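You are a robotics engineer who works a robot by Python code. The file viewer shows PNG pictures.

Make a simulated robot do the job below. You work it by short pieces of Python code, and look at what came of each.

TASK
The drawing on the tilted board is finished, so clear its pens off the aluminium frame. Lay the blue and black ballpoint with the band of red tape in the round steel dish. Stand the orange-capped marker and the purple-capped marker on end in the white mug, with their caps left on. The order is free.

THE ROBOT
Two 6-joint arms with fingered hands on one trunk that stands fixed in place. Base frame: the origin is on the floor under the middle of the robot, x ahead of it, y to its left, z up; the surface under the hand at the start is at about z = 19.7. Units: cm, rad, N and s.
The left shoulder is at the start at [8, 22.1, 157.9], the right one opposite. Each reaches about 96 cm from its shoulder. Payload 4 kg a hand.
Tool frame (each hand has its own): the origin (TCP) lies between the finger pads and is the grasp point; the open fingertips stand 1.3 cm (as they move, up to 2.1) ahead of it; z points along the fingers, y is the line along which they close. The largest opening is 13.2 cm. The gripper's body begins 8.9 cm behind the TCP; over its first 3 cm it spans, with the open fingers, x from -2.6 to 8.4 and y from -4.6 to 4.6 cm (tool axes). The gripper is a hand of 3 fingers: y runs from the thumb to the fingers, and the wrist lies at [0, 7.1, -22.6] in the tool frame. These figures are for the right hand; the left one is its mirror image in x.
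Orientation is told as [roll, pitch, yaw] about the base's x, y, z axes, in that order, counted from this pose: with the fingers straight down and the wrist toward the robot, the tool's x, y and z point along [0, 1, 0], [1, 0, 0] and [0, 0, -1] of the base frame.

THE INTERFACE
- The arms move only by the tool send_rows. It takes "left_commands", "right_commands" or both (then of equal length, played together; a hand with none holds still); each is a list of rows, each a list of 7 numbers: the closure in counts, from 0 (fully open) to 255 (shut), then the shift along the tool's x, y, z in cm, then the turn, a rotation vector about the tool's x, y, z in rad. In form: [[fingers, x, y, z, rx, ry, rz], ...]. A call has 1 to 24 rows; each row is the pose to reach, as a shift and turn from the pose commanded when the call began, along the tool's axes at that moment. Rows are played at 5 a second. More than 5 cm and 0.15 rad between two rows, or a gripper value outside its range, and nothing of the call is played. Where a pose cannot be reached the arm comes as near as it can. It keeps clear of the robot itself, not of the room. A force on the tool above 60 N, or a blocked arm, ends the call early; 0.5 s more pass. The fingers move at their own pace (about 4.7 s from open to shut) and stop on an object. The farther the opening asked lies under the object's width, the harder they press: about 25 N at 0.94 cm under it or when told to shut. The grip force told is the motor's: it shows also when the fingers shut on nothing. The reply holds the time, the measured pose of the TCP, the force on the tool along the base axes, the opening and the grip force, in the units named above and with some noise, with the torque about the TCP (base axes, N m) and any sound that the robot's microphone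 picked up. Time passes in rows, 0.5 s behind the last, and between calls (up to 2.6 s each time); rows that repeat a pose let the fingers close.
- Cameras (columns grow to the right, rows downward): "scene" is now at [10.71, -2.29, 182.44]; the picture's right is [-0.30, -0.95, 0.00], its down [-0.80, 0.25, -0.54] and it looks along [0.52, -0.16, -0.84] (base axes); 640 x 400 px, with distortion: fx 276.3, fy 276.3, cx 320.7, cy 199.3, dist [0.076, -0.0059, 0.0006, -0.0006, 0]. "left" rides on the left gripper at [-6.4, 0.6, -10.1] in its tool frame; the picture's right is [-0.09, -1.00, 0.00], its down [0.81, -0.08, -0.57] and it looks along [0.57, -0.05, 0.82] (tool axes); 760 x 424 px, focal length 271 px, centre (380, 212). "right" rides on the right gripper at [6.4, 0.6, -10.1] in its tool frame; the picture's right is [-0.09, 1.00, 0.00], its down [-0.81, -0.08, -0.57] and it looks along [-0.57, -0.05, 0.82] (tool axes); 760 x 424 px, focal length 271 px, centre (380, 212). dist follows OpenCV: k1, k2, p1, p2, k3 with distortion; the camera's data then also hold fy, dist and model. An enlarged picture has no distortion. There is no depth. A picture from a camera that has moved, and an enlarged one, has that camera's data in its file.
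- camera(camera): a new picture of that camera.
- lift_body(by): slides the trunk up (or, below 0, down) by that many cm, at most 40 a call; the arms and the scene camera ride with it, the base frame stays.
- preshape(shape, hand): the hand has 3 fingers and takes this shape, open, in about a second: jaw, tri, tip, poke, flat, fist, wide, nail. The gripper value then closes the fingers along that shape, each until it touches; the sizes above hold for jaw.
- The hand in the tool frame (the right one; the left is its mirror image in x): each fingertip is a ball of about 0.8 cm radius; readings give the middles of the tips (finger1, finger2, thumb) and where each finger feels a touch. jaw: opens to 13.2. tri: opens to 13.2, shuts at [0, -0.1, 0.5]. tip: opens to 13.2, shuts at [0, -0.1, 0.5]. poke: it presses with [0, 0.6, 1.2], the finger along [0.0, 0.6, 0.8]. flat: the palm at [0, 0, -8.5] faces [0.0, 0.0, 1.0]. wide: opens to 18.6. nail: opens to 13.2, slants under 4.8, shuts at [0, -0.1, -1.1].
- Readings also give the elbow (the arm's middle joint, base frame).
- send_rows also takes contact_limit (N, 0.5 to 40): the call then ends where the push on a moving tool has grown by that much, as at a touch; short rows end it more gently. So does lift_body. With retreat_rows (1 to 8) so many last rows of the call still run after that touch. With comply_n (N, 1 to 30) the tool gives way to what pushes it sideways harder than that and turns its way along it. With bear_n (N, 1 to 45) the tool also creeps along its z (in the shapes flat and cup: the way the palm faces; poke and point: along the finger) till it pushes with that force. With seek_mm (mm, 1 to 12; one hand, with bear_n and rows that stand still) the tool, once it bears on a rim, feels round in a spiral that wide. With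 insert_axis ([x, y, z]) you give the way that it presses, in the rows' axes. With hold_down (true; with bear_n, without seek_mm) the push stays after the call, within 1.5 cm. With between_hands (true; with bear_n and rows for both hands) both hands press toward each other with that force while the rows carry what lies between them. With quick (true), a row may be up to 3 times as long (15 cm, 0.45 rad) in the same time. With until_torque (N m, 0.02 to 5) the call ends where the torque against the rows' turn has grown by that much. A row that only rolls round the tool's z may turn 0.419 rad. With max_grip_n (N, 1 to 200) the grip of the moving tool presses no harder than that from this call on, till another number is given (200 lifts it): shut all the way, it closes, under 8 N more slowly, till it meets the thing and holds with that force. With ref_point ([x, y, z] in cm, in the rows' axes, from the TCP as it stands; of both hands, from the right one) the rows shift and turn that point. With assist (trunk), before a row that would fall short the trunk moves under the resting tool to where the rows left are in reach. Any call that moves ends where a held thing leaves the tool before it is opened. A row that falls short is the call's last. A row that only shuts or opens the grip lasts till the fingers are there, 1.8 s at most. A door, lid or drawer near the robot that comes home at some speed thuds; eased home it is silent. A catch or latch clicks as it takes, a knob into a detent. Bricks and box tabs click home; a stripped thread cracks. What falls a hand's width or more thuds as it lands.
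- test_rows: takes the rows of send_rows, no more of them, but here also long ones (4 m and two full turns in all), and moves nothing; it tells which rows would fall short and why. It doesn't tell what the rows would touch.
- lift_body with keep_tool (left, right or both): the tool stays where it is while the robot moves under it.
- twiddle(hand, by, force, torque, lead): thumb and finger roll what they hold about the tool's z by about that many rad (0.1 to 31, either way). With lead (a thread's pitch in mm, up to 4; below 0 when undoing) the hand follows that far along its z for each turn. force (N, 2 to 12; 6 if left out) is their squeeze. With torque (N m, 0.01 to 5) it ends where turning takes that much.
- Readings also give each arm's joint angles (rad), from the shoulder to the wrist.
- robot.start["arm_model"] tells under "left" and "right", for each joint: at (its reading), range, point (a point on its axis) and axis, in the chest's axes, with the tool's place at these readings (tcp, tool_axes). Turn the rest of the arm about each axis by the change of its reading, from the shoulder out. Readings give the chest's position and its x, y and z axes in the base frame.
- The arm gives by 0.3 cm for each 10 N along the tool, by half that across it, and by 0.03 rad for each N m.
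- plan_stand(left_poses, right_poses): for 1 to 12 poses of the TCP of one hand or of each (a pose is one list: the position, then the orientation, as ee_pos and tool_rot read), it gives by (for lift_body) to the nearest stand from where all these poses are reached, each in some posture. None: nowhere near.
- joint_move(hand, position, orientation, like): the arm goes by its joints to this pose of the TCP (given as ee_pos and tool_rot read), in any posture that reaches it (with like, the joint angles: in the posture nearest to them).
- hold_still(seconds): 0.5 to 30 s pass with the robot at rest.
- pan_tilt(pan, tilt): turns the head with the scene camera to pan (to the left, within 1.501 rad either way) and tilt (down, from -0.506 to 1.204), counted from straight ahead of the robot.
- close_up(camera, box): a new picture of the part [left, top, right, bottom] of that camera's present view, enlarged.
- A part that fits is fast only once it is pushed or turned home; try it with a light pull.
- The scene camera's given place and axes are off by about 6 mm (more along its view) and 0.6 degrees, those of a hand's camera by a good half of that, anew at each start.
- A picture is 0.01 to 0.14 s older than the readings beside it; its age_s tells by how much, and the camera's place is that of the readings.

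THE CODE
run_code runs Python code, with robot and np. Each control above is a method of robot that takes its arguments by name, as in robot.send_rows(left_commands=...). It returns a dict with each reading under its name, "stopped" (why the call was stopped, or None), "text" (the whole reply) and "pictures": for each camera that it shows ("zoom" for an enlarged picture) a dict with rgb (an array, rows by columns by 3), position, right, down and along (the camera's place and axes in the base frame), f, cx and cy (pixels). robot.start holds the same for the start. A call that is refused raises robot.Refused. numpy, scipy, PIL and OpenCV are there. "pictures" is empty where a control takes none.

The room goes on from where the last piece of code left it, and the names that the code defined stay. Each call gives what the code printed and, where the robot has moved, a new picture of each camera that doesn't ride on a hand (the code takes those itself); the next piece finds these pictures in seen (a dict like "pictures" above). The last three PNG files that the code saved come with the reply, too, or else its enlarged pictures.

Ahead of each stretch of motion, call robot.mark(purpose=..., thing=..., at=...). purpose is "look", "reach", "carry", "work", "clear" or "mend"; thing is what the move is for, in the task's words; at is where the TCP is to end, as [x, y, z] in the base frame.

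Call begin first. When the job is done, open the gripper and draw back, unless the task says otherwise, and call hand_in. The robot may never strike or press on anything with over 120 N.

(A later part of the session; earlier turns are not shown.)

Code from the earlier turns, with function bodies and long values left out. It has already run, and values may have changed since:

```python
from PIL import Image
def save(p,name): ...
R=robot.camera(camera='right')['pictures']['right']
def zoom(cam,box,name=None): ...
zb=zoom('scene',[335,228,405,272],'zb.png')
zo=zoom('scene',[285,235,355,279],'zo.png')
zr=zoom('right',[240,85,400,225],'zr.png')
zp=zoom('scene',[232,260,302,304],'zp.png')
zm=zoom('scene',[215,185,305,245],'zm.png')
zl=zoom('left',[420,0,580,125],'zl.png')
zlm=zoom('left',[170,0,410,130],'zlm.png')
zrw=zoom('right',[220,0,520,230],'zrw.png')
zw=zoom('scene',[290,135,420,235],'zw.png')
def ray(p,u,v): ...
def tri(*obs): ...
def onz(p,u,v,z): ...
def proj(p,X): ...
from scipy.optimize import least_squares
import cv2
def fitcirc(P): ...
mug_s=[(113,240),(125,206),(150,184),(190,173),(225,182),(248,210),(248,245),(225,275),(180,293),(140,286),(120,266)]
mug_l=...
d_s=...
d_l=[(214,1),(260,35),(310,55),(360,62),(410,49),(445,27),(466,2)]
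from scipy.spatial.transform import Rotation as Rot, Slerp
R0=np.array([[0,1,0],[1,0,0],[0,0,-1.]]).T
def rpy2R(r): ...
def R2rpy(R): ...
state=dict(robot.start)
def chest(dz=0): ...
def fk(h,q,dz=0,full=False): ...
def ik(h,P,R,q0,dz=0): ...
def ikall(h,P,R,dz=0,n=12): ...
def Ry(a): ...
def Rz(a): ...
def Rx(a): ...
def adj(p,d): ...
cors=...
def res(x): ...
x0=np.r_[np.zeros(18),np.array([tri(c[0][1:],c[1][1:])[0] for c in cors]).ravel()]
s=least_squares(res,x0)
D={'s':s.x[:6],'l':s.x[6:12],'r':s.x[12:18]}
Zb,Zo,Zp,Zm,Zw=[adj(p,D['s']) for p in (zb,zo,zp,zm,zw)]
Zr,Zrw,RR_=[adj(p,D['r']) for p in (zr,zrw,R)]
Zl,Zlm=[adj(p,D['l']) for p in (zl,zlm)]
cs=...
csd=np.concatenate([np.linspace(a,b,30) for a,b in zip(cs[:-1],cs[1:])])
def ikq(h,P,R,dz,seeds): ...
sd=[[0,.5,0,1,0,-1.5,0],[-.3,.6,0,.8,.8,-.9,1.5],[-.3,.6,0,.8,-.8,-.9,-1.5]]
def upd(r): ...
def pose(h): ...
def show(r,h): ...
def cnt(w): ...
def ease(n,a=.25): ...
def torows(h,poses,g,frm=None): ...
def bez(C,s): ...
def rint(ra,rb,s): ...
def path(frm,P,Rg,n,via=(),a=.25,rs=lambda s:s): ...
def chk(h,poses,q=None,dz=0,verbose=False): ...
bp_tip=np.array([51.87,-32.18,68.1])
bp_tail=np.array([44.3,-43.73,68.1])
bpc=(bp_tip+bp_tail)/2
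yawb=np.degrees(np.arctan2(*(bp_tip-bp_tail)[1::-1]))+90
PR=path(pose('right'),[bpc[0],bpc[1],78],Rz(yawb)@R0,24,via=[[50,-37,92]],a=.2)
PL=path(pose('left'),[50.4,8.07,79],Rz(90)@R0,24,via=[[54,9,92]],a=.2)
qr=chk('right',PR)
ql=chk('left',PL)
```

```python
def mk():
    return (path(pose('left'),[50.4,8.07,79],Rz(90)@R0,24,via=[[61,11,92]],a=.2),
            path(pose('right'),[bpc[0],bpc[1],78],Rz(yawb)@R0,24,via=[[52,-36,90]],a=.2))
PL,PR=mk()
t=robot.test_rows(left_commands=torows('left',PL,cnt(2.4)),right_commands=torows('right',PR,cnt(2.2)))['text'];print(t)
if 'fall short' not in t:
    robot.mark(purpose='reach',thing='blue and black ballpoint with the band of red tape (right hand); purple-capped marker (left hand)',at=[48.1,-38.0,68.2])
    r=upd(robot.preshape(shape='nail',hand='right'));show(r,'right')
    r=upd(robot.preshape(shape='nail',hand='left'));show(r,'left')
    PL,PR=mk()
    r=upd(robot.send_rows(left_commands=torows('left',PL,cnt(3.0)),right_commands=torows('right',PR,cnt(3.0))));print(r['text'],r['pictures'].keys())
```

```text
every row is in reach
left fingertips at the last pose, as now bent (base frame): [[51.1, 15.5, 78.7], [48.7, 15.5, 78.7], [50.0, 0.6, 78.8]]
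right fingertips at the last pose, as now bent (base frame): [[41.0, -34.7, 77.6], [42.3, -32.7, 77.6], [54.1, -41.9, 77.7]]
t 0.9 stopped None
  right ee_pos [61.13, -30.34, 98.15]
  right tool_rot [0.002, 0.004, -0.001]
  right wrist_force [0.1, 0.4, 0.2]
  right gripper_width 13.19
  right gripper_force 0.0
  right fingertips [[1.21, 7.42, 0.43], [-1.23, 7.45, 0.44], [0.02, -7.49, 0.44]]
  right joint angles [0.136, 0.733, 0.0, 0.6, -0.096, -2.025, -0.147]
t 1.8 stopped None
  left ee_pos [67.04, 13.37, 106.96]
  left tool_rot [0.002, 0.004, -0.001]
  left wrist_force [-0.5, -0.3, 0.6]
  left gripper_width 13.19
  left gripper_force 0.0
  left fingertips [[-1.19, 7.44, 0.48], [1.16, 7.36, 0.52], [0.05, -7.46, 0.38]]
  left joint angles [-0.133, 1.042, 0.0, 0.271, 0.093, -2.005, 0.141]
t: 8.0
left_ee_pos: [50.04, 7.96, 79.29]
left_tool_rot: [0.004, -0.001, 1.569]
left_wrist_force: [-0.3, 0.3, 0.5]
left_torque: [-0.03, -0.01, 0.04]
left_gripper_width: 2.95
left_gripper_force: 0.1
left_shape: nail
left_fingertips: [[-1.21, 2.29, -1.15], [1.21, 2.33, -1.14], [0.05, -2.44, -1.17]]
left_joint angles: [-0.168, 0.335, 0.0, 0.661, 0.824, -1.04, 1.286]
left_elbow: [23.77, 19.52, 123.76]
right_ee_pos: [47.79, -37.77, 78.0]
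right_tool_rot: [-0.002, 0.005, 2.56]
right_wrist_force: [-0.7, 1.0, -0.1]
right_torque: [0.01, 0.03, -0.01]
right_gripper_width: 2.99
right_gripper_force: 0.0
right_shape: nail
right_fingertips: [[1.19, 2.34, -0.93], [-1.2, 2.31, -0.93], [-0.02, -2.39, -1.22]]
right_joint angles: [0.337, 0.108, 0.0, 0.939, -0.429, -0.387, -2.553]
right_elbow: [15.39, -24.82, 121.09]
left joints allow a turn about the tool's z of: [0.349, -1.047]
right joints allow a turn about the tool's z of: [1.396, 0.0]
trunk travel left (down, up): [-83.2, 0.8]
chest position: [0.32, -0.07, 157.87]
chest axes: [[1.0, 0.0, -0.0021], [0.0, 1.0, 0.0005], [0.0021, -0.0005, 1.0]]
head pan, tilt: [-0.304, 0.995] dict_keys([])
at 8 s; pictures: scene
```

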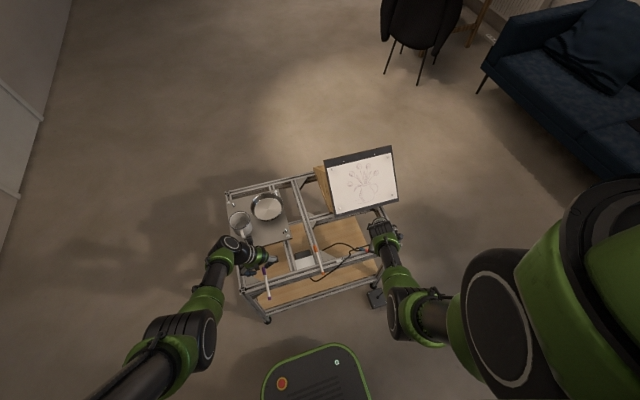

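```python
def cam(c,name=None):
    p=robot.camera(camera=c)['pictures'][c]
    if name: save(p,name)
    return p
zm1=zoom('scene',[215,185,305,245]); zo1=zoom('scene',[285,235,355,279])
robot.mark(purpose='reach',thing='blue and black ballpoint with the band of red tape',at=[48.1,-38.0,68.2])
r=upd(robot.lift_body(by=-38,keep_tool='both'));print(r['text'])
R1=cam('right','R1.png');L1=cam('left','L1.png')
```

```text
t: 14.1
left_ee_pos: [50.11, 7.9, 79.45]
left_tool_rot: [0.001, -0.001, 1.571]
left_wrist_force: [-0.7, 0.8, 0.5]
left_torque: [0.0, 0.03, 0.03]
left_gripper_width: 2.95
left_gripper_force: 0.0
left_shape: nail
left_fingertips: [[-1.21, 2.29, -1.15], [1.21, 2.33, -1.14], [0.05, -2.44, -1.17]]
left_joint angles: [-0.166, 0.246, 0.0, 1.969, 0.75, -1.951, 2.122]
left_elbow: [20.51, 19.98, 84.45]
right_ee_pos: [47.86, -37.8, 78.15]
right_tool_rot: [-0.002, 0.005, 2.56]
right_wrist_force: [0.5, 0.2, 0.3]
right_torque: [0.0, -0.01, 0.0]
right_gripper_width: 2.99
right_gripper_force: 0.2
right_shape: nail
right_fingertips: [[1.19, 2.34, -0.93], [-1.2, 2.31, -0.93], [-0.02, -2.39, -1.22]]
right_joint angles: [0.337, 0.063, 0.0, 2.164, -0.157, -1.536, -2.95]
right_elbow: [13.8, -23.92, 83.02]
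trunk travel left (down, up): [-45.2, 38.8]
chest position: [0.25, -0.0, 120.07]
chest axes: [[1.0, 0.0, -0.0022], [0.0, 1.0, 0.0005], [0.0022, -0.0005, 1.0]]
head pan, tilt: [-0.304, 0.995]
at 14 s; pictures: scene, R1.png, L1.png
```

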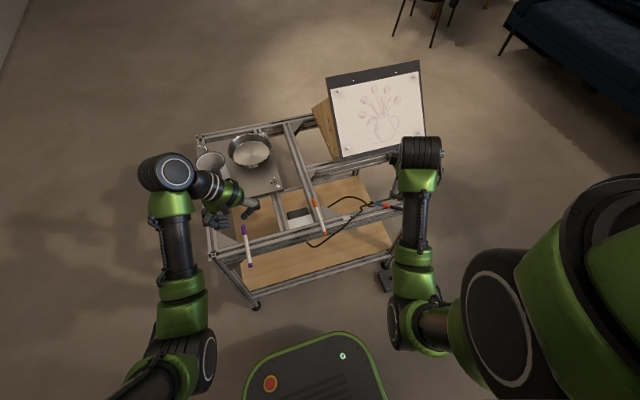

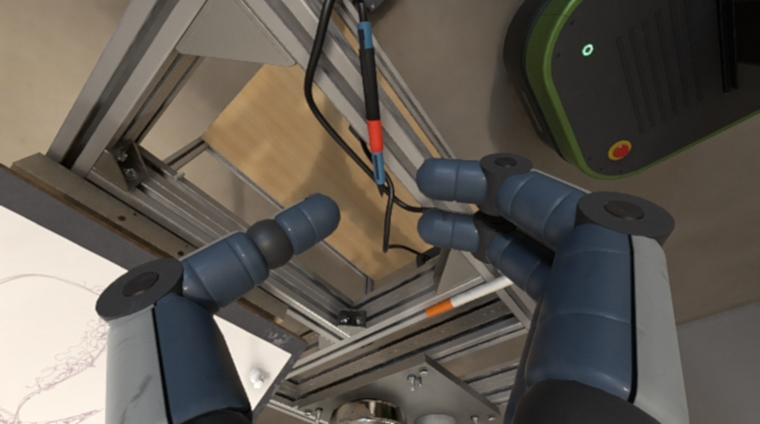

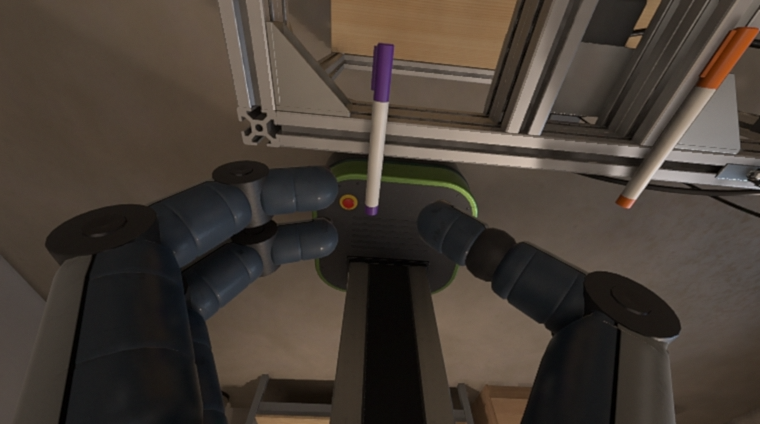

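```python
def intool(h,p,u,v,x):
    P,Rr=pose(h);o,d=ray(p,u,v);o=Rr.T@(o-P);d=Rr.T@d
    return (o+d*(x-o[0])/d[0]).round(2)
for n,u,v,x in [('tip1',437,178,1.2),('tip2',436,227,-1.2),('dip',505,162,2.2),('pip',625,210,2.5),('thumb',322,212,0),('tdip',269,244,0),('tpip',139,284,1.3)]: print(n,intool('right',R1,u,v,x))
zr1=zoom('right',[290,0,470,250],'a.png');zl1=zoom('left',[230,30,470,250],'b.png');zm2=zoom('scene',[190,120,300,190],'c.png')
```

```text
tip1 [ 1.2   2.36 -0.57]
tip2 [-1.2   2.36 -0.69]
dip [ 2.2   4.45 -1.65]
pip [ 2.5   5.78 -5.14]
thumb [ 0.   -2.56 -0.6 ]
tdip [ 0.   -4.25 -2.5 ]
tpip [ 1.3  -6.44 -5.34]
at 14 s; pictures: a.png, b.png, c.png
```

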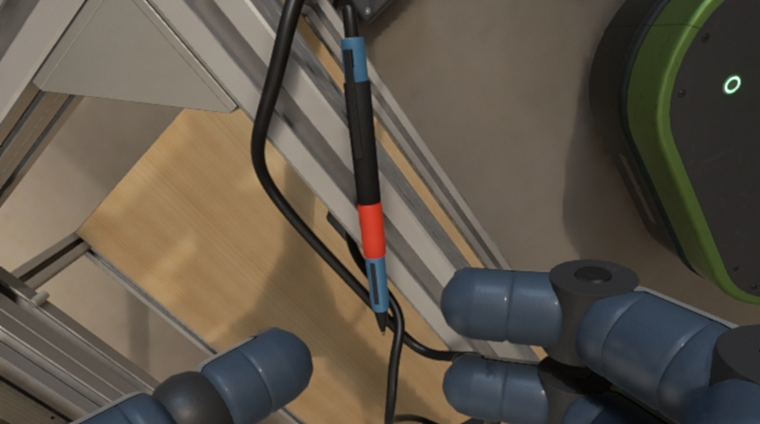

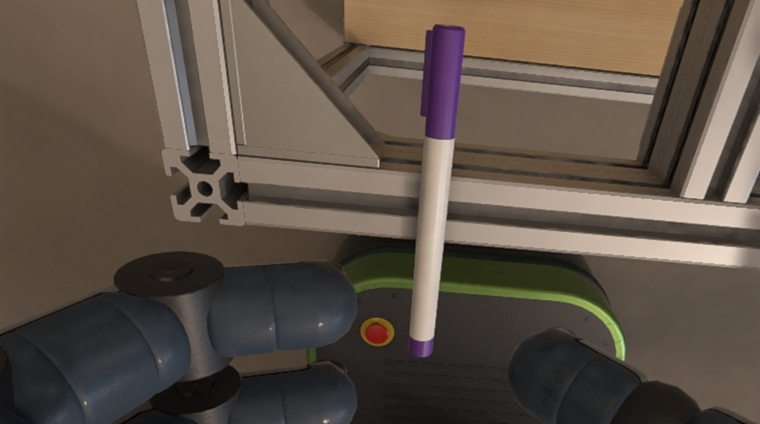

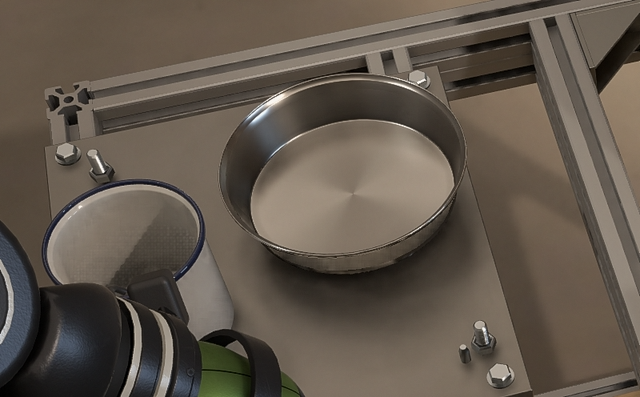

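```python
def adjc(p,d):
    B=np.array([p['right'],p['down'],p['along']]).T
    return adj(p,np.r_[B@d[:3],B@d[3:]])
C={'FL':[('s',zp,104,273),('l',zl,321,363),('l',zl1,205,187)],
'FR':[('s',zb,573,137),('r',zr,388,380)],
'BL':[('s',zm,107,53),('l',zlm,69,250),('s',zm2,68,99)],
'bptip':[('s',zb,190,178),('r',zr,370,47),('r',zr1,384,334)],
'bpred':[('s',zb,306,208),('r',zr,330,155),('r',zr1,372,231)],
'bpblue':[('s',zb,452,248),('r',zr,286,268),('r',zr1,352,39)],
'boltBL':[('s',zm,112,115),('l',zlm,187,268),('s',zm2,66,151)],
'stud':[('s',zm,139,124),('l',zlm,215,236),('s',zm2,92,153)],
'stud2':[('s',zm,182,376),('l',zlm,639,277)],
'plate':[('s',zm,92,108),('l',zlm,171,296),('s',zm2,45,146)],
'pcb':[('s',zp,299,141),('l',zl,326,140),('l',zl1,440,135)],
'dishc':[('s',zm,368,160),('s',zm2,354,193)],
'boltFR':[('s',zm,502,334),('s',zm2,500,372)],
'gusL':[('s',zp,259,192),('l',zl,335,202),('l',zl1,380,166)],
'gusR':[('s',zb,422,152),('r',zr,389,270),('r',zr1,231,112)],
}
def ba(C):
    names=list(C)
    def res(x):
        D={'s':x[:6],'l':x[6:12],'r':x[12:18]};X=x[18:].reshape(-1,3);o=[]
        for k,(a,b) in {'s':(.5,.007),'l':(.25,.004),'r':(.25,.004)}.items(): o+=list(D[k][:3]/a)+list(D[k][3:]/b)
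        for n,Xi in zip(names,X):
            for k,p,u,v in C[n]: o+=list((proj(adjc(p,D[k]),Xi)-[u,v])/2.)
        o+=[(X[0,2]-X[1,2])/.03,(X[0,2]-X[2,2])/.03]
        return np.array(o)
    x0=np.r_[np.zeros(18),np.array([tri(*[c[1:] for c in C[n]])[0] for n in names]).ravel()]
    s=least_squares(res,x0,loss='soft_l1');D={'s':s.x[:6],'l':s.x[6:12],'r':s.x[12:18]};print(D,s.cost)
    for n in names: print(n,tri(*[(adjc(p,D[k]),u,v) for k,p,u,v in C[n]]))
    return D
D=ba(C)
A=lambda k,p: adjc(p,D[k])
print('raw right',tri((zr,370,47),(zr1,384,334)),tri((zr,286,268),(zr1,352,39)))
print('raw left',tri((zl,321,363),(zl1,205,187)),tri((zl,326,140),(zl1,440,135)))
d_s2=[(219,175),(235,130),(280,93),(350,73),(410,83),(452,115),(467,160),(450,203),(405,238),(330,257),(270,246),(232,213)]
for z in [72,72.5,73]:
    print('dish',z,fitcirc([onz(A('s',zm),*q,z) for q in d_s]),fitcirc([onz(A('s',zm2),*q,z) for q in d_s2]),fitcirc([onz(A('l',zlm),*q,z) for q in d_l]))
mug_s2=[(42,255),(55,218),(90,190),(135,179),(178,190),(203,220),(200,255),(180,277)]
for z in [76.5,77,77.5]:
    print('mug',z,fitcirc([onz(A('s',zm),*q,z) for q in mug_s]),fitcirc([onz(A('s',zm2),*q,z) for q in mug_s2]),fitcirc([onz(A('l',zlm),*q,z) for q in mug_l]))
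print('orange',tri((A('s',zo),290,161),(A('l',L1),707,85),(A('r',R1),452,304)))
```

```text
{'s': array([ 0.128,  0.077, -0.286,  0.001,  0.006, -0.003]), 'l': array([-0.003,  0.114,  0.217,  0.   , -0.002, -0.   ]), 'r': array([ 0.109,  0.27 ,  0.093, -0.002,  0.001,  0.001])} 8.018049409929658
FL (array([48.58, 17.68, 67.45]), [0.01, 0.02, 0.02])
FR (array([ 48.53, -51.59,  67.39]), [0.06, 0.06])
BL (array([98.14, 17.62, 67.64]), [0.05, 0.02, 0.02])
bptip (array([ 51.91, -32.46,  67.86]), [0.09, 0.02, 0.1])
bpred (array([ 48.78, -37.24,  68.08]), [0.01, 0.05, 0.04])
bpblue (array([ 44.81, -43.2 ,  68.06]), [0.02, 0.02, 0.01])
boltBL (array([91.25, 17.61, 69.47]), [0.05, 0.06, 0.04])
stud (array([88.71, 15.6 , 71.21]), [0.07, 0.04, 0.04])
stud2 (array([68.25, 15.57, 71.11]), [0.01, 0.01])
plate (array([92.59, 19.05, 69.04]), [0.04, 0.06, 0.02])
pcb (array([51.65,  8.07, 68.13]), [0.03, 0.05, 0.05])
dishc (array([81.41,  0.53, 70.33]), [0.07, 0.07])
boltFR (array([65.71, -5.29, 69.6 ]), [0.01, 0.01])
gusL (array([50.13, 10.41, 67.37]), [0.04, 0.04, 0.03])
gusR (array([ 50.2 , -44.31,  67.19]), [0.14, 0.07, 0.19])
raw right (array([ 51.8 , -32.37,  67.17]), [0.19, 0.19]) (array([ 44.59, -43.37,  67.31]), [0.25, 0.25])
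raw left (array([49.17, 17.12, 68.97]), [0.12, 0.12]) (array([52.32,  7.94, 70.39]), [0.18, 0.18])
dish 72 (array([82.12,  0.56,  7.62]), np.float64(0.07)) (array([82.61,  0.56,  7.66]), np.float64(0.16)) (array([81.87,  0.29,  7.77]), np.float64(0.04))
dish 72.5 (array([81.8 ,  0.54,  7.59]), np.float64(0.07)) (array([82.11,  0.54,  7.61]), np.float64(0.16)) (array([81.71,  0.38,  7.67]), np.float64(0.04))
dish 73 (array([81.47,  0.53,  7.55]), np.float64(0.07)) (array([81.61,  0.52,  7.56]), np.float64(0.16)) (array([81.55,  0.45,  7.58]), np.float64(0.04))
mug 76.5 (array([75.69, 13.17,  4.48]), np.float64(0.07)) (array([75.81, 13.21,  4.53]), np.float64(0.11)) (array([75.59, 13.14,  4.47]), np.float64(0.06))
mug 77 (array([75.38, 13.1 ,  4.46]), np.float64(0.07)) (array([75.32, 13.1 ,  4.49]), np.float64(0.11)) (array([75.5 , 13.07,  4.41]), np.float64(0.06))
mug 77.5 (array([75.07, 13.02,  4.44]), np.float64(0.07)) (array([74.84, 12.98,  4.46]), np.float64(0.11)) (array([75.4 , 12.99,  4.36]), np.float64(0.06))
orange (array([ 54.74, -15.31,  67.98]), [0.04, 0.13, 0.12])
at 14 s; pictures: none, as the robot has not moved
```

```python
from PIL import ImageDraw
bp_tip=np.array([51.91,-32.46,67.95]);bp_b=np.array([44.81,-43.2,67.95]);ub=(bp_tip-bp_b)/np.linalg.norm(bp_tip-bp_b)
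yawb=np.degrees(np.arctan2(ub[1],ub[0]))+90;G=bp_tip-ub*6.7;print(G,yawb)
def go(h,P,Rg,n,g,via=(),a=.3,rs=lambda s:s,**kw):
    ps=path(pose(h),P,Rg,n,via,a,rs)
    r=upd(robot.send_rows(**{h+'_commands':torows(h,ps,g)},**kw));show(r,h);return r
def overlay(h,p,name,pts=()):
    q=A(h[0],p);P,Rr=pose(h);im=Image.fromarray(p['rgb']);d=ImageDraw.Draw(im)
    for t in state[h+'_fingertips']:
        X=P+Rr@np.array(t);c=proj(q,X);rad=.8*q['f']/((X-q['position'])@q['along']);d.ellipse([*(c-rad),*(c+rad)],outline='yellow')
    for X in pts:
        c=proj(q,X);d.ellipse([*(c-2),*(c+2)],fill='lime')
    im.save(name)
r=go('right',[G[0],G[1],69.8],Rz(yawb)@R0,6,cnt(2.2))
zr2=zoom('right',[250,40,510,300]);P,Rr=pose('right')
overlay('right',zr2,'a.png',[P+Rr@np.array([x,0,P[2]-67.95]) for x in range(-7,8)])
```

```text
[ 48.215 -38.049  67.95 ] 146.532103706734
t 15.8 stopped None
  right ee_pos [48.2, -38.2, 69.76]
  right tool_rot [0.003, -0.002, 2.559]
  right wrist_force [1.0, -0.4, -0.2]
  right gripper_width 2.22
  right gripper_force 0.0
  right fingertips [[1.19, 1.86, -1.14], [-1.27, 1.8, -1.06], [0.0, -2.05, -1.19]]
  right joint angles [0.34, -0.012, 0.0, 1.988, -0.161, -1.295, -2.913]
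  ["right joints allow a turn about the tool's z of: [1.396, 0.0]"]
at 16 s; pictures: scene, a.png
```

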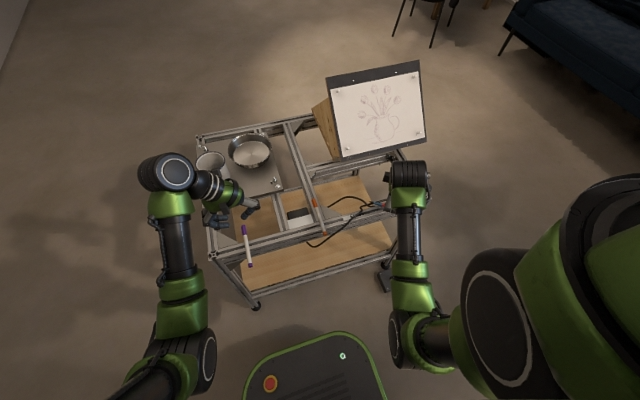

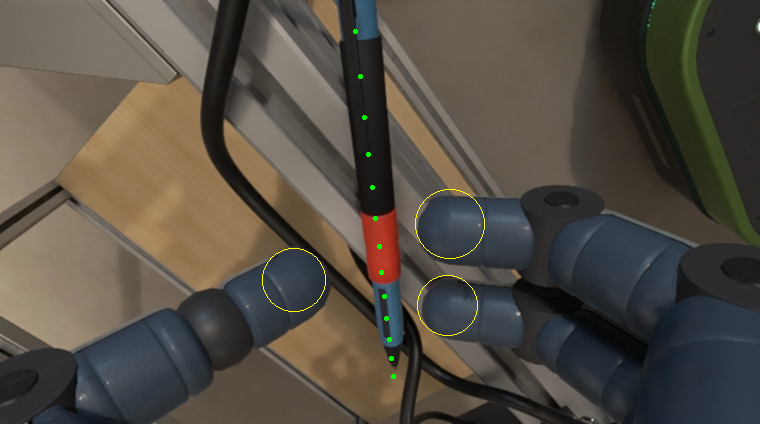

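```python
g=cnt(2.2)
rows=[[g,0,min(.15,.08*(i+1)),z,0,0,0] for i,z in enumerate([.5,1,1.5,1.9,2.15,2.35,2.55,2.75,2.95,3.15])]
r=upd(robot.send_rows(right_commands=rows,contact_limit=3));show(r,'right')
zr3=zoom('right',[250,40,510,300]);P,Rr=pose('right')
overlay('right',zr3,'a.png',[P+Rr@np.array([x,0,P[2]-67.95]) for x in range(-7,8)])
```

```text
t 18.6 stopped stopped in row 10 (right hand): the force on the tool changed by as much as was asked; the commanded pose now lies on the row's line, as far along as the tool got
  right ee_pos [47.99, -38.18, 66.87]
  right tool_rot [0.003, 0.0, 2.559]
  right wrist_force [0.1, 0.3, 1.2]
  right gripper_width 2.23
  right gripper_force 0.0
  right fingertips [[1.19, 1.86, -1.14], [-1.27, 1.8, -1.06], [0.0, -2.05, -1.19]]
  right joint angles [0.342, -0.037, 0.0, 1.925, -0.164, -1.208, -2.899]
  ['right_touch: [-, -, [-0.1, -1.97, -0.08]]', "right joints allow a turn about the tool's z of: [1.571, 0.0]", "stopped in row 10 (right hand): the force on the tool changed by as much as was asked; the commanded pose now lies on the row's line, as far along as the tool got"]
at 19 s; pictures: scene, a.png
```

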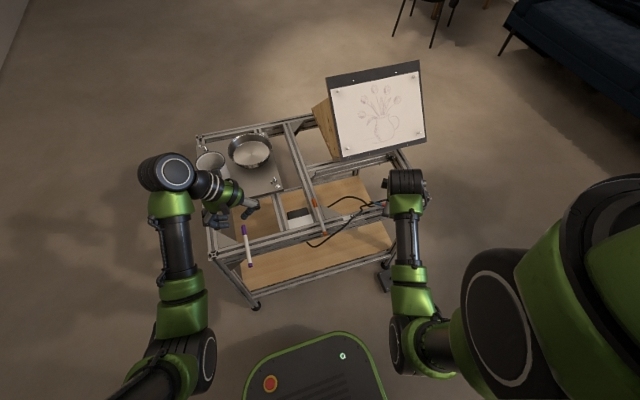

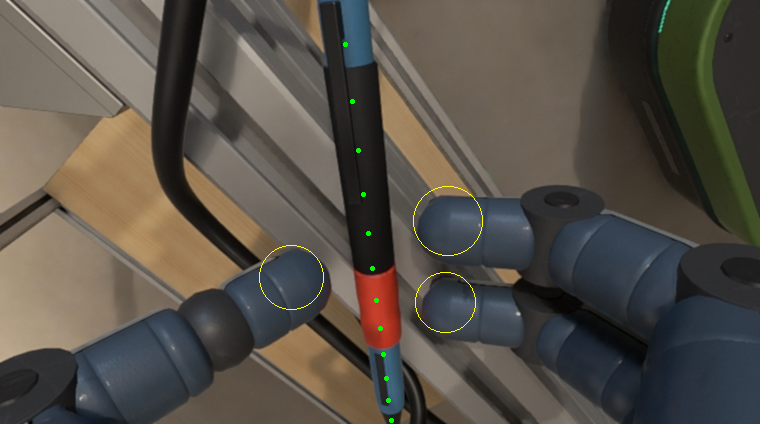

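```python
r=upd(robot.send_rows(right_commands=[[255,0,0,0,0,0,0]]*3,max_grip_n=5,bear_n=3));show(r,'right')
zr4=zoom('right',[250,40,510,300],'a.png')
```

```text
t 20.2 stopped None
  right ee_pos [47.95, -38.12, 66.85]
  right tool_rot [0.003, 0.0, 2.559]
  right wrist_force [0.2, 0.4, 2.2]
  right gripper_width 0.58
  right gripper_force 5.0
  right fingertips [[1.17, 1.12, -1.1], [-1.23, 1.17, -1.0], [0.02, -1.1, -1.25]]
  right joint angles [0.339, -0.038, 0.0, 1.925, -0.166, -1.208, -2.897]
  ['right_touch: [[1.12, 0.63, -0.85], [-1.21, 0.57, -0.83], [-0.01, -0.46, -0.98]]', "right joints allow a turn about the tool's z of: [1.571, 0.0]"]
at 20 s; pictures: scene, a.png
```

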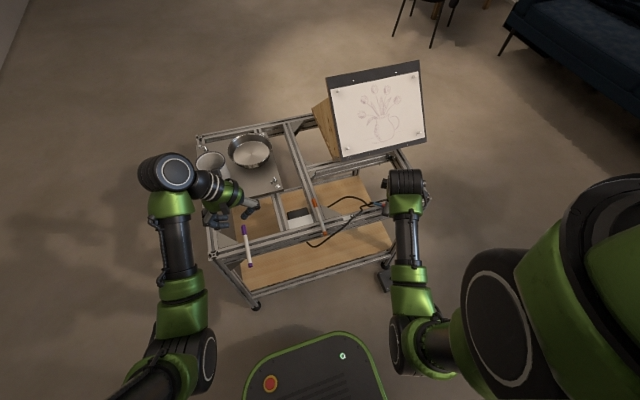

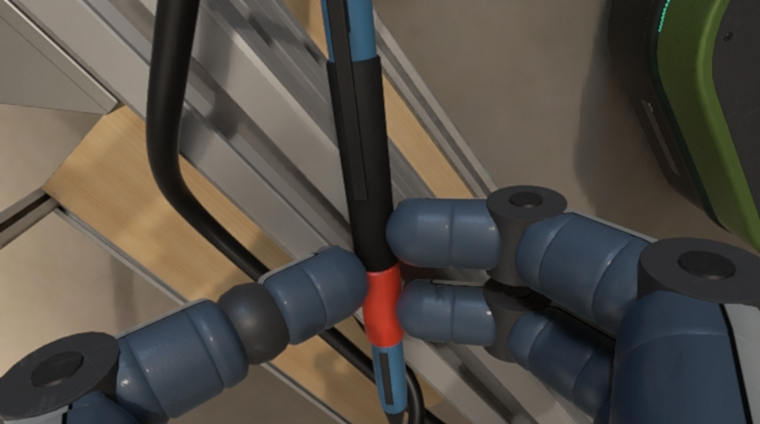

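```python
robot.mark(purpose='carry',thing='blue and black ballpoint with the band of red tape',at=[81.5,0.5,70.5])
r=upd(robot.send_rows(right_commands=[[255,0,0,-z,0,0,0] for z in [.5,1.3,2.1,2.9,3.7]]));show(r,'right')
R5=cam('right','a.png');zs5=zoom('scene',[350,180,430,230],'b.png')
```

```text
t 21.4 stopped stopped in row 5 (right hand): the held thing left the tool; the commanded pose is now the measured one
  right ee_pos [48.19, -38.11, 69.53]
  right tool_rot [0.003, -0.002, 2.559]
  right wrist_force [0.3, -0.5, 0.3]
  right gripper_width 0.01
  right gripper_force 5.1
  right fingertips [[1.18, 0.54, -1.07], [-1.21, 0.45, -1.15], [-0.01, -0.41, -1.27]]
  right joint angles [0.34, -0.016, 0.0, 1.983, -0.162, -1.286, -2.911]
  ["right joints allow a turn about the tool's z of: [1.396, 0.0]", 'stopped in row 5 (right hand): the held thing left the tool; the commanded pose is now the measured one']
at 22 s; pictures: scene, a.png, b.png
```

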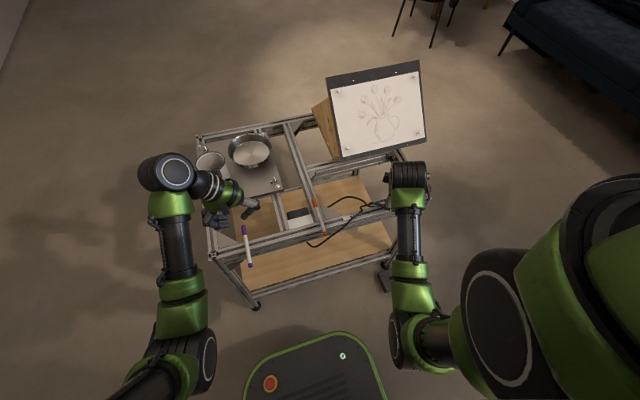

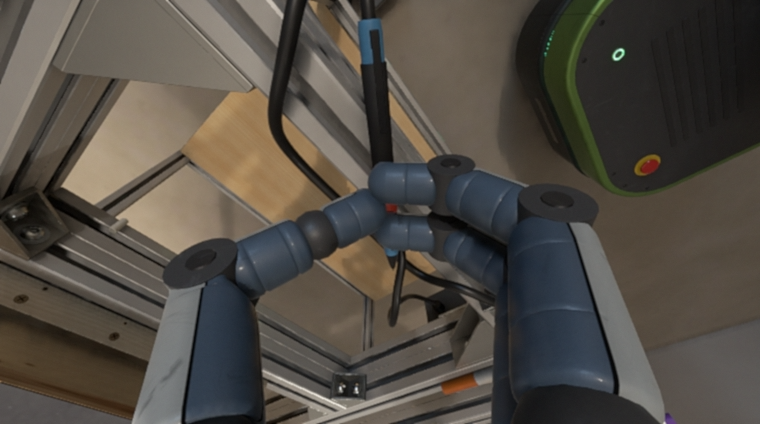

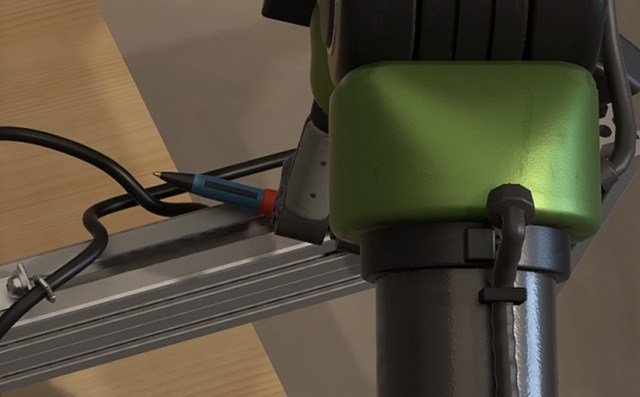

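```python
for n,o in {'gus':[(zr1,231,112),(zr2,171,84),(zr3,119,117)],'rb':[(zr1,370,204),(zr2,379,211),(zr3,376,271)],'rbl':[(zr1,375,258),(zr2,385,282),(zr3,385,346)]}.items():
    print(n,tri(*[(A('r',p),u,v) for p,u,v in o]),tri(*o))
zr5=zoom('right',[280,0,480,200],'a.png')
Image.fromarray(zr4['rgb'][150:400,230:560]).resize((1320,1000),Image.BICUBIC).point(lambda v:min(255,int(255*(v/255)**.6))).save('b.png')
z_=zoom('right',[330,150,450,280]);overlay('right',z_,'c.png')
```

```text
gus (array([ 50.56, -44.52,  66.48]), [0.01, 0.08, 0.07]) (array([ 50.48, -44.84,  66.39]), [0.01, 0.08, 0.08])
rb (array([ 48.01, -38.19,  67.94]), [0.07, 0.13, 0.12]) (array([ 47.9 , -38.53,  67.91]), [0.08, 0.13, 0.13])
rbl (array([ 49.4 , -36.11,  68.05]), [0.06, 0.1, 0.13]) (array([ 49.29, -36.44,  67.99]), [0.07, 0.1, 0.14])
at 24 s; pictures: a.png, b.png, c.png
```

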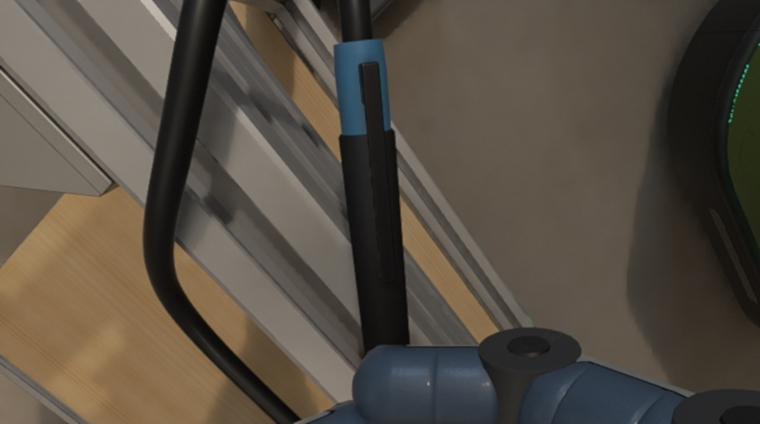

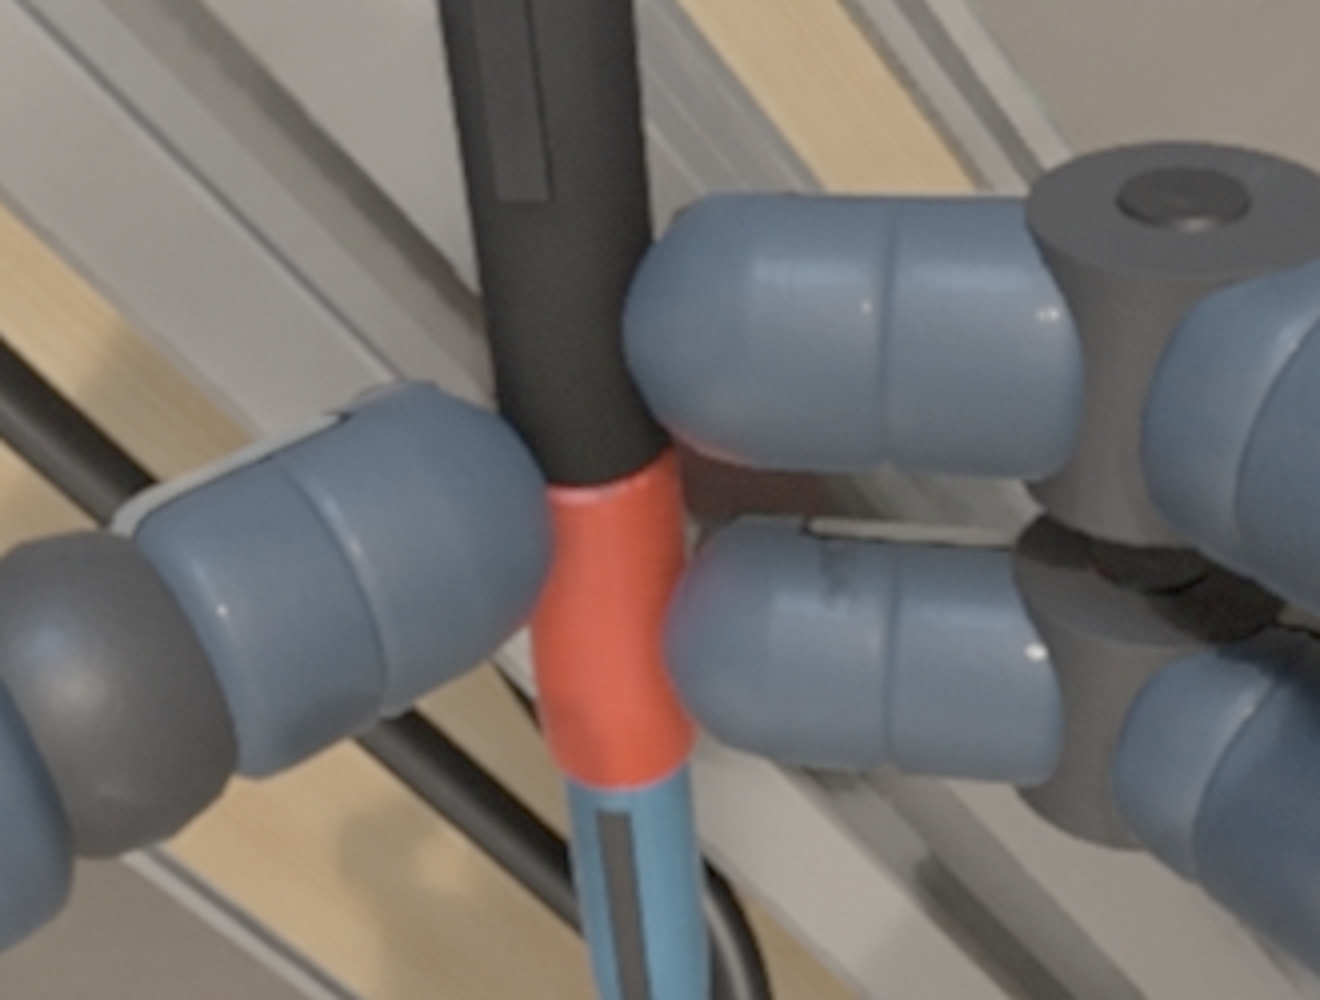

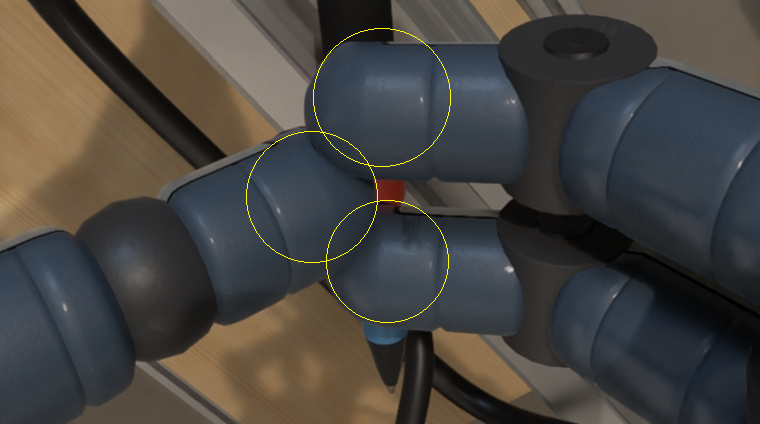

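```python
def topview(k,p,c,z,half=8,res=50,name='a.png',gam=.7):
    q=A(k,p);n=int(2*half*res);ii,jj=np.mgrid[:n,:n]
    X=np.stack([c[0]+half-ii/res,c[1]+half-jj/res,np.full(ii.shape,z)],-1)-q['position']
    zz=X@q['along'];u=q['cx']+q['f']*(X@q['right'])/zz;v=q['cy']+q['f']*(X@q['down'])/zz
    im=cv2.remap(p['rgb'],u.astype('f4')-.5,v.astype('f4')-.5,cv2.INTER_CUBIC)
    im=Image.fromarray((255*(im/255.)**gam).astype('u1'));d=ImageDraw.Draw(im)
    for x in range(int(c[0]-half)+1,int(c[0]+half)+1):
        d.text((2,(c[0]+half-x)*res-5),str(x),fill='lime')
        for y in range(int(np.ceil(c[1]-half)),int(np.floor(c[1]+half))+1):
            a,b=(c[1]+half-y)*res,(c[0]+half-x)*res;d.ellipse([a-1,b-1,a+1,b+1],fill='lime');d.text((a-8,2),str(y),fill='lime')
    im.save(name)
topview('r',R5,[48,-39],66.95,name='a.png');topview('r',R5,[48,-39],67.47,name='b.png');topview('r',zr3,[48,-39],66.95,name='c.png')
```

```text
at 24 s; pictures: a.png, b.png, c.png
```

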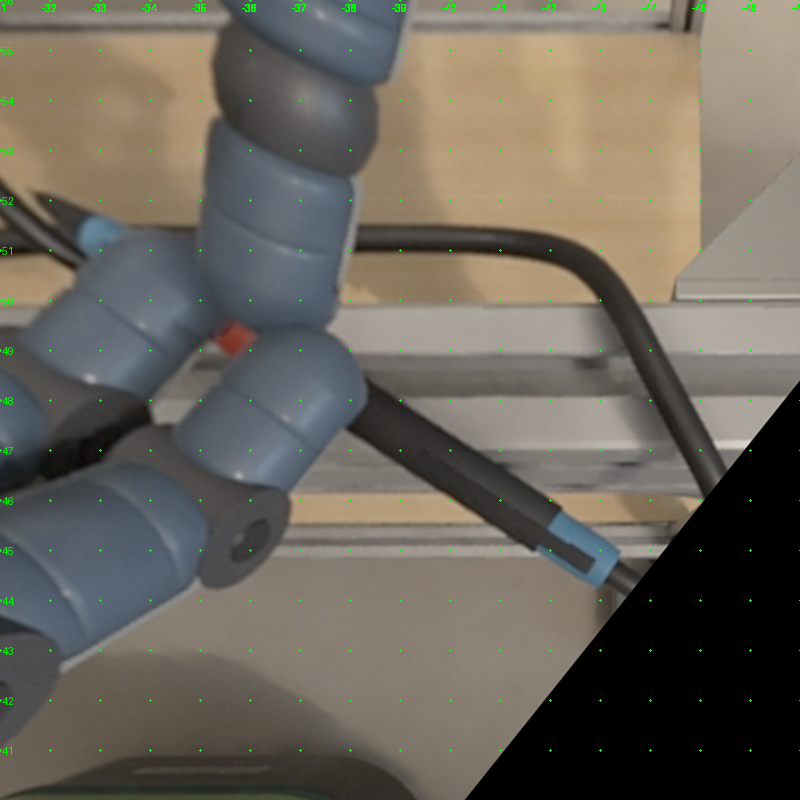

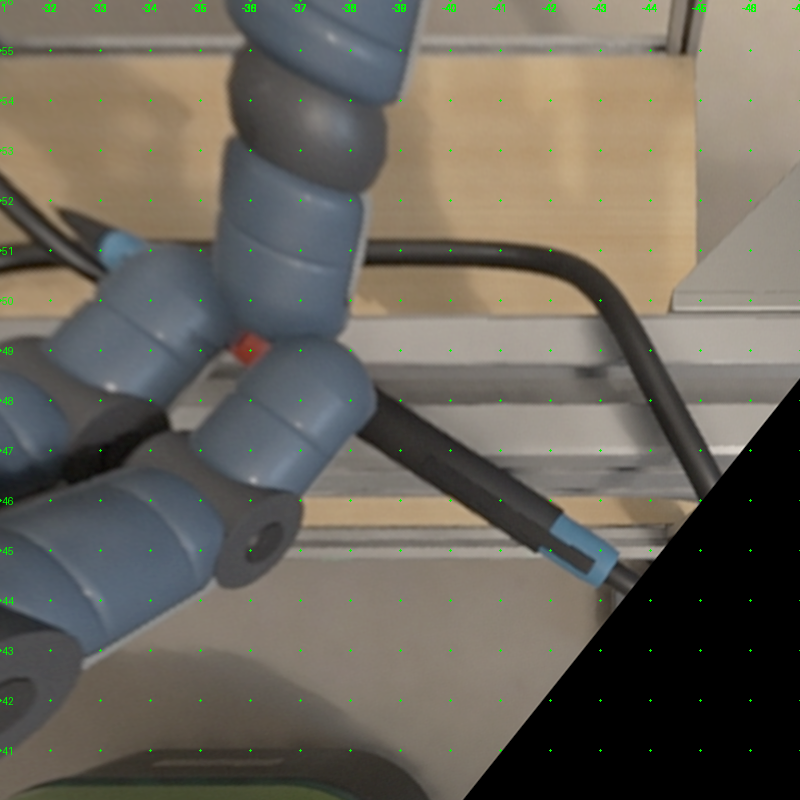

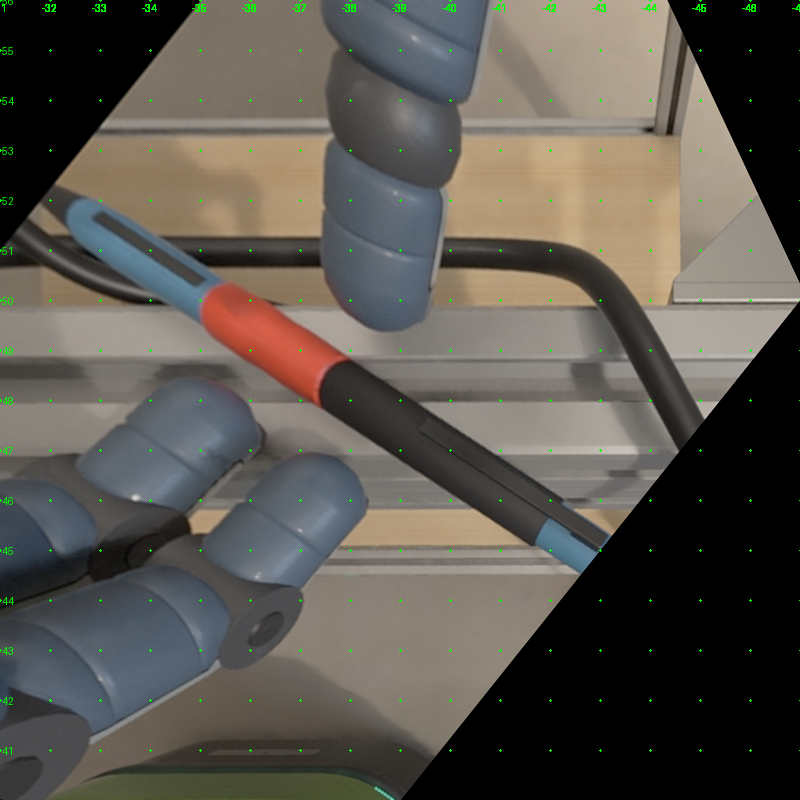

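```python
Gp=np.array([46.4,-40.45,67.47])
Rg=Rz(146.55)@R0@Rx(14)
Pg=Gp-Rg@np.array([0,0,.45]);print(Pg)
robot.mark(purpose='mend',thing='blue and black ballpoint with the band of red tape',at=[float(v) for v in Pg.round(1)])
chk('right',path(pose('right'),Pg-Rg[:,2]*4,Rg,5))
r=go('right',Pg-Rg[:,2]*4,Rg,5,cnt(2.0))
r=upd(robot.preshape(shape='jaw',hand='right'));show(r,'right')
r=go('right',Pg-Rg[:,2]*3,Rg,22,cnt(2.0))
zr6=zoom('right',[250,40,510,300]);P,Rr=pose('right')
overlay('right',zr6,'a.png',[P+Rr@np.array([x,0,(67.47-P[2])/Rr[2,2]]) for x in range(-9,6)]);R6=cam('right','b.png')
```

```text
[ 46.309 -40.39   67.907]
maxerr 0.0 min [ 0.341 -0.192  0.     1.986 -0.191 -1.261 -2.923] max [ 0.381 -0.023  0.     2.148 -0.17  -1.033 -2.909] maxstep 0.07
t 26.0 stopped None
  right ee_pos [45.33, -39.84, 71.72]
  right tool_rot [-0.004, 0.246, 2.561]
  right wrist_force [-0.1, -0.2, 0.0]
  right gripper_width 2.07
  right gripper_force 0.1
  right fingertips [[1.19, 1.81, -1.09], [-1.23, 1.73, -1.08], [0.0, -1.9, -1.12]]
  right joint angles [0.391, -0.204, 0.0, 2.164, -0.173, -1.03, -2.937]
  ["right joints allow a turn about the tool's z of: [1.571, 0.0]"]
t 26.9 stopped None
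  right ee_pos [45.32, -39.86, 71.72]
  right tool_rot [-0.004, 0.242, 2.561]
  right wrist_force [0.3, 0.0, 0.8]
  right gripper_width 13.09
  right gripper_force 0.0
  right fingertips [[1.18, 7.42, 0.51], [-1.22, 7.27, 0.45], [0.0, -7.33, 0.52]]
  right joint angles [0.393, -0.206, 0.0, 2.164, -0.175, -1.03, -2.937]
t 33.2 stopped None
  right ee_pos [45.94, -39.96, 70.89]
  right tool_rot [0.005, 0.245, 2.555]
  right wrist_force [0.9, -0.3, 0.0]
  right gripper_width 1.99
  right gripper_force 0.1
  right fingertips [[1.19, 1.74, 0.46], [-1.18, 1.86, 0.59], [0.01, -1.83, 0.38]]
  right joint angles [0.379, -0.199, 0.0, 2.135, -0.202, -1.011, -2.911]
  ["right joints allow a turn about the tool's z of: [1.745, 0.0]"]
at 33 s; pictures: scene, a.png, b.png
```

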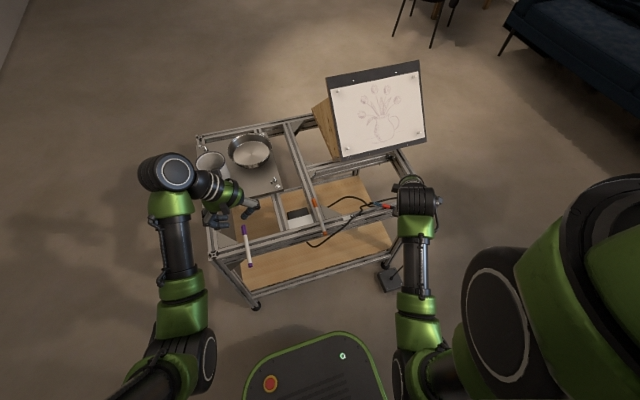

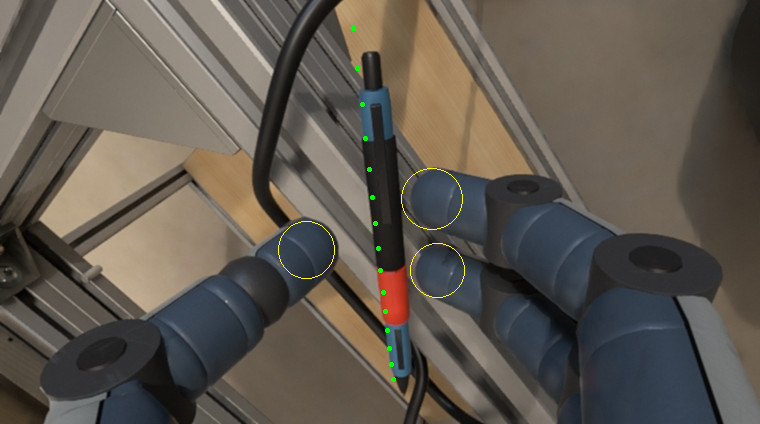

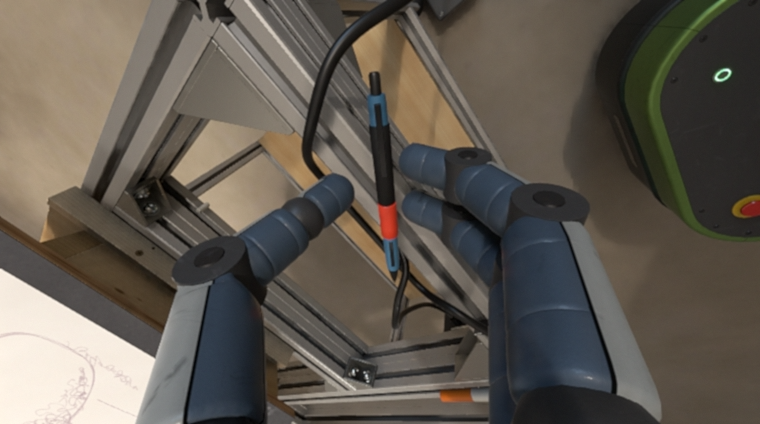

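```python
g=cnt(2.0)
rows=[[g,min(.15,.08*(i+1)),min(.2,.1*(i+1)),z,0,0,0] for i,z in enumerate([.5,1,1.5,2,2.3,2.5,2.7,2.9,3.1,3.25])]
r=upd(robot.send_rows(right_commands=rows,contact_limit=2.5));show(r,'right')
zr7=zoom('right',[250,40,510,300]);P,Rr=pose('right')
overlay('right',zr7,'a.png',[P+Rr@np.array([x,0,(67.47-P[2])/Rr[2,2]]) for x in range(-9,6)])
print([ (P+Rr@np.array(t)).round(2) for t in state['right_fingertips']])
```

```text
t 35.9 stopped stopped in row 10 (right hand): the force on the tool changed by as much as was asked; the commanded pose now lies on the row's line, as far along as the tool got
  right ee_pos [46.22, -40.41, 67.98]
  right tool_rot [0.005, 0.247, 2.555]
  right wrist_force [-0.7, 0.0, 0.7]
  right gripper_width 1.98
  right gripper_force 0.0
  right fingertips [[1.19, 1.74, 0.46], [-1.18, 1.86, 0.59], [0.01, -1.83, 0.38]]
  right joint angles [0.387, -0.204, 0.0, 2.049, -0.208, -0.92, -2.899]
  ['right_touch: [-, -, [0.43, -2.09, 1.58]]', "right joints allow a turn about the tool's z of: [1.745, 0.0]", "stopped in row 10 (right hand): the force on the tool changed by as much as was asked; the commanded pose now lies on the row's line, as far along as the tool got"]
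[array([ 44.25, -40.53,  67.11]), array([ 45.49, -38.51,  66.95]), array([ 47.77, -41.45,  68.06])]
at 36 s; pictures: scene, a.png
```

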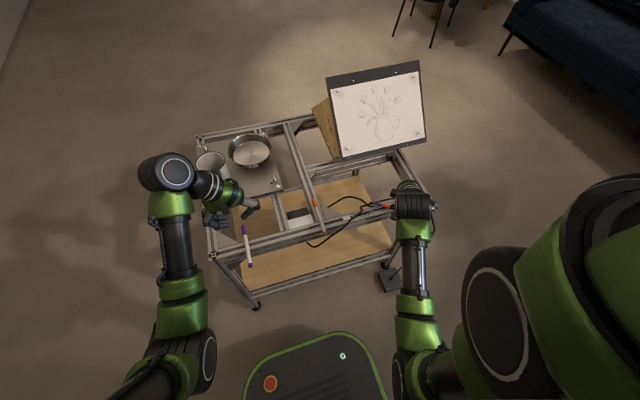

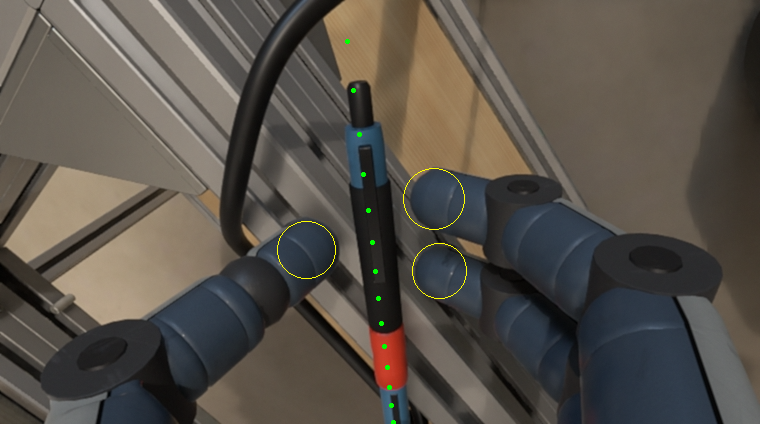

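```python
P,Rr=pose('right');ref=np.array([0,-2.09,1.58]);R2=Rr@Rx(7)
hy=np.array([Rr[0,1],Rr[1,1],0]);hy/=np.linalg.norm(hy)
P2=P+Rr@ref-R2@ref+[0,0,.1]+.0*hy
ps=path((P,Rr),P2,R2,2)+[(P2,R2)]*5
r=upd(robot.send_rows(right_commands=torows('right',ps,[g,g]+[255]*5),max_grip_n=6));show(r,'right')
zr8=zoom('right',[250,40,510,300],'a.png')
```

```text
t 38.4 stopped None
  right ee_pos [46.17, -40.32, 67.86]
  right tool_rot [0.002, 0.372, 2.554]
  right wrist_force [0.5, -1.6, 3.3]
  right gripper_width 0.8
  right gripper_force 5.5
  right fingertips [[1.2, 1.1, 0.41], [-1.17, 1.03, 0.49], [-0.01, -1.36, 0.4]]
  right joint angles [0.368, -0.276, 0.0, 2.056, -0.291, -0.742, -2.82]
  ['right_touch: [[1.25, 0.49, 0.36], [-1.2, 0.42, 0.43], [-0.08, -0.94, 0.66]]', "right joints allow a turn about the tool's z of: [1.92, 0.0]"]
at 38 s; pictures: scene, a.png
```

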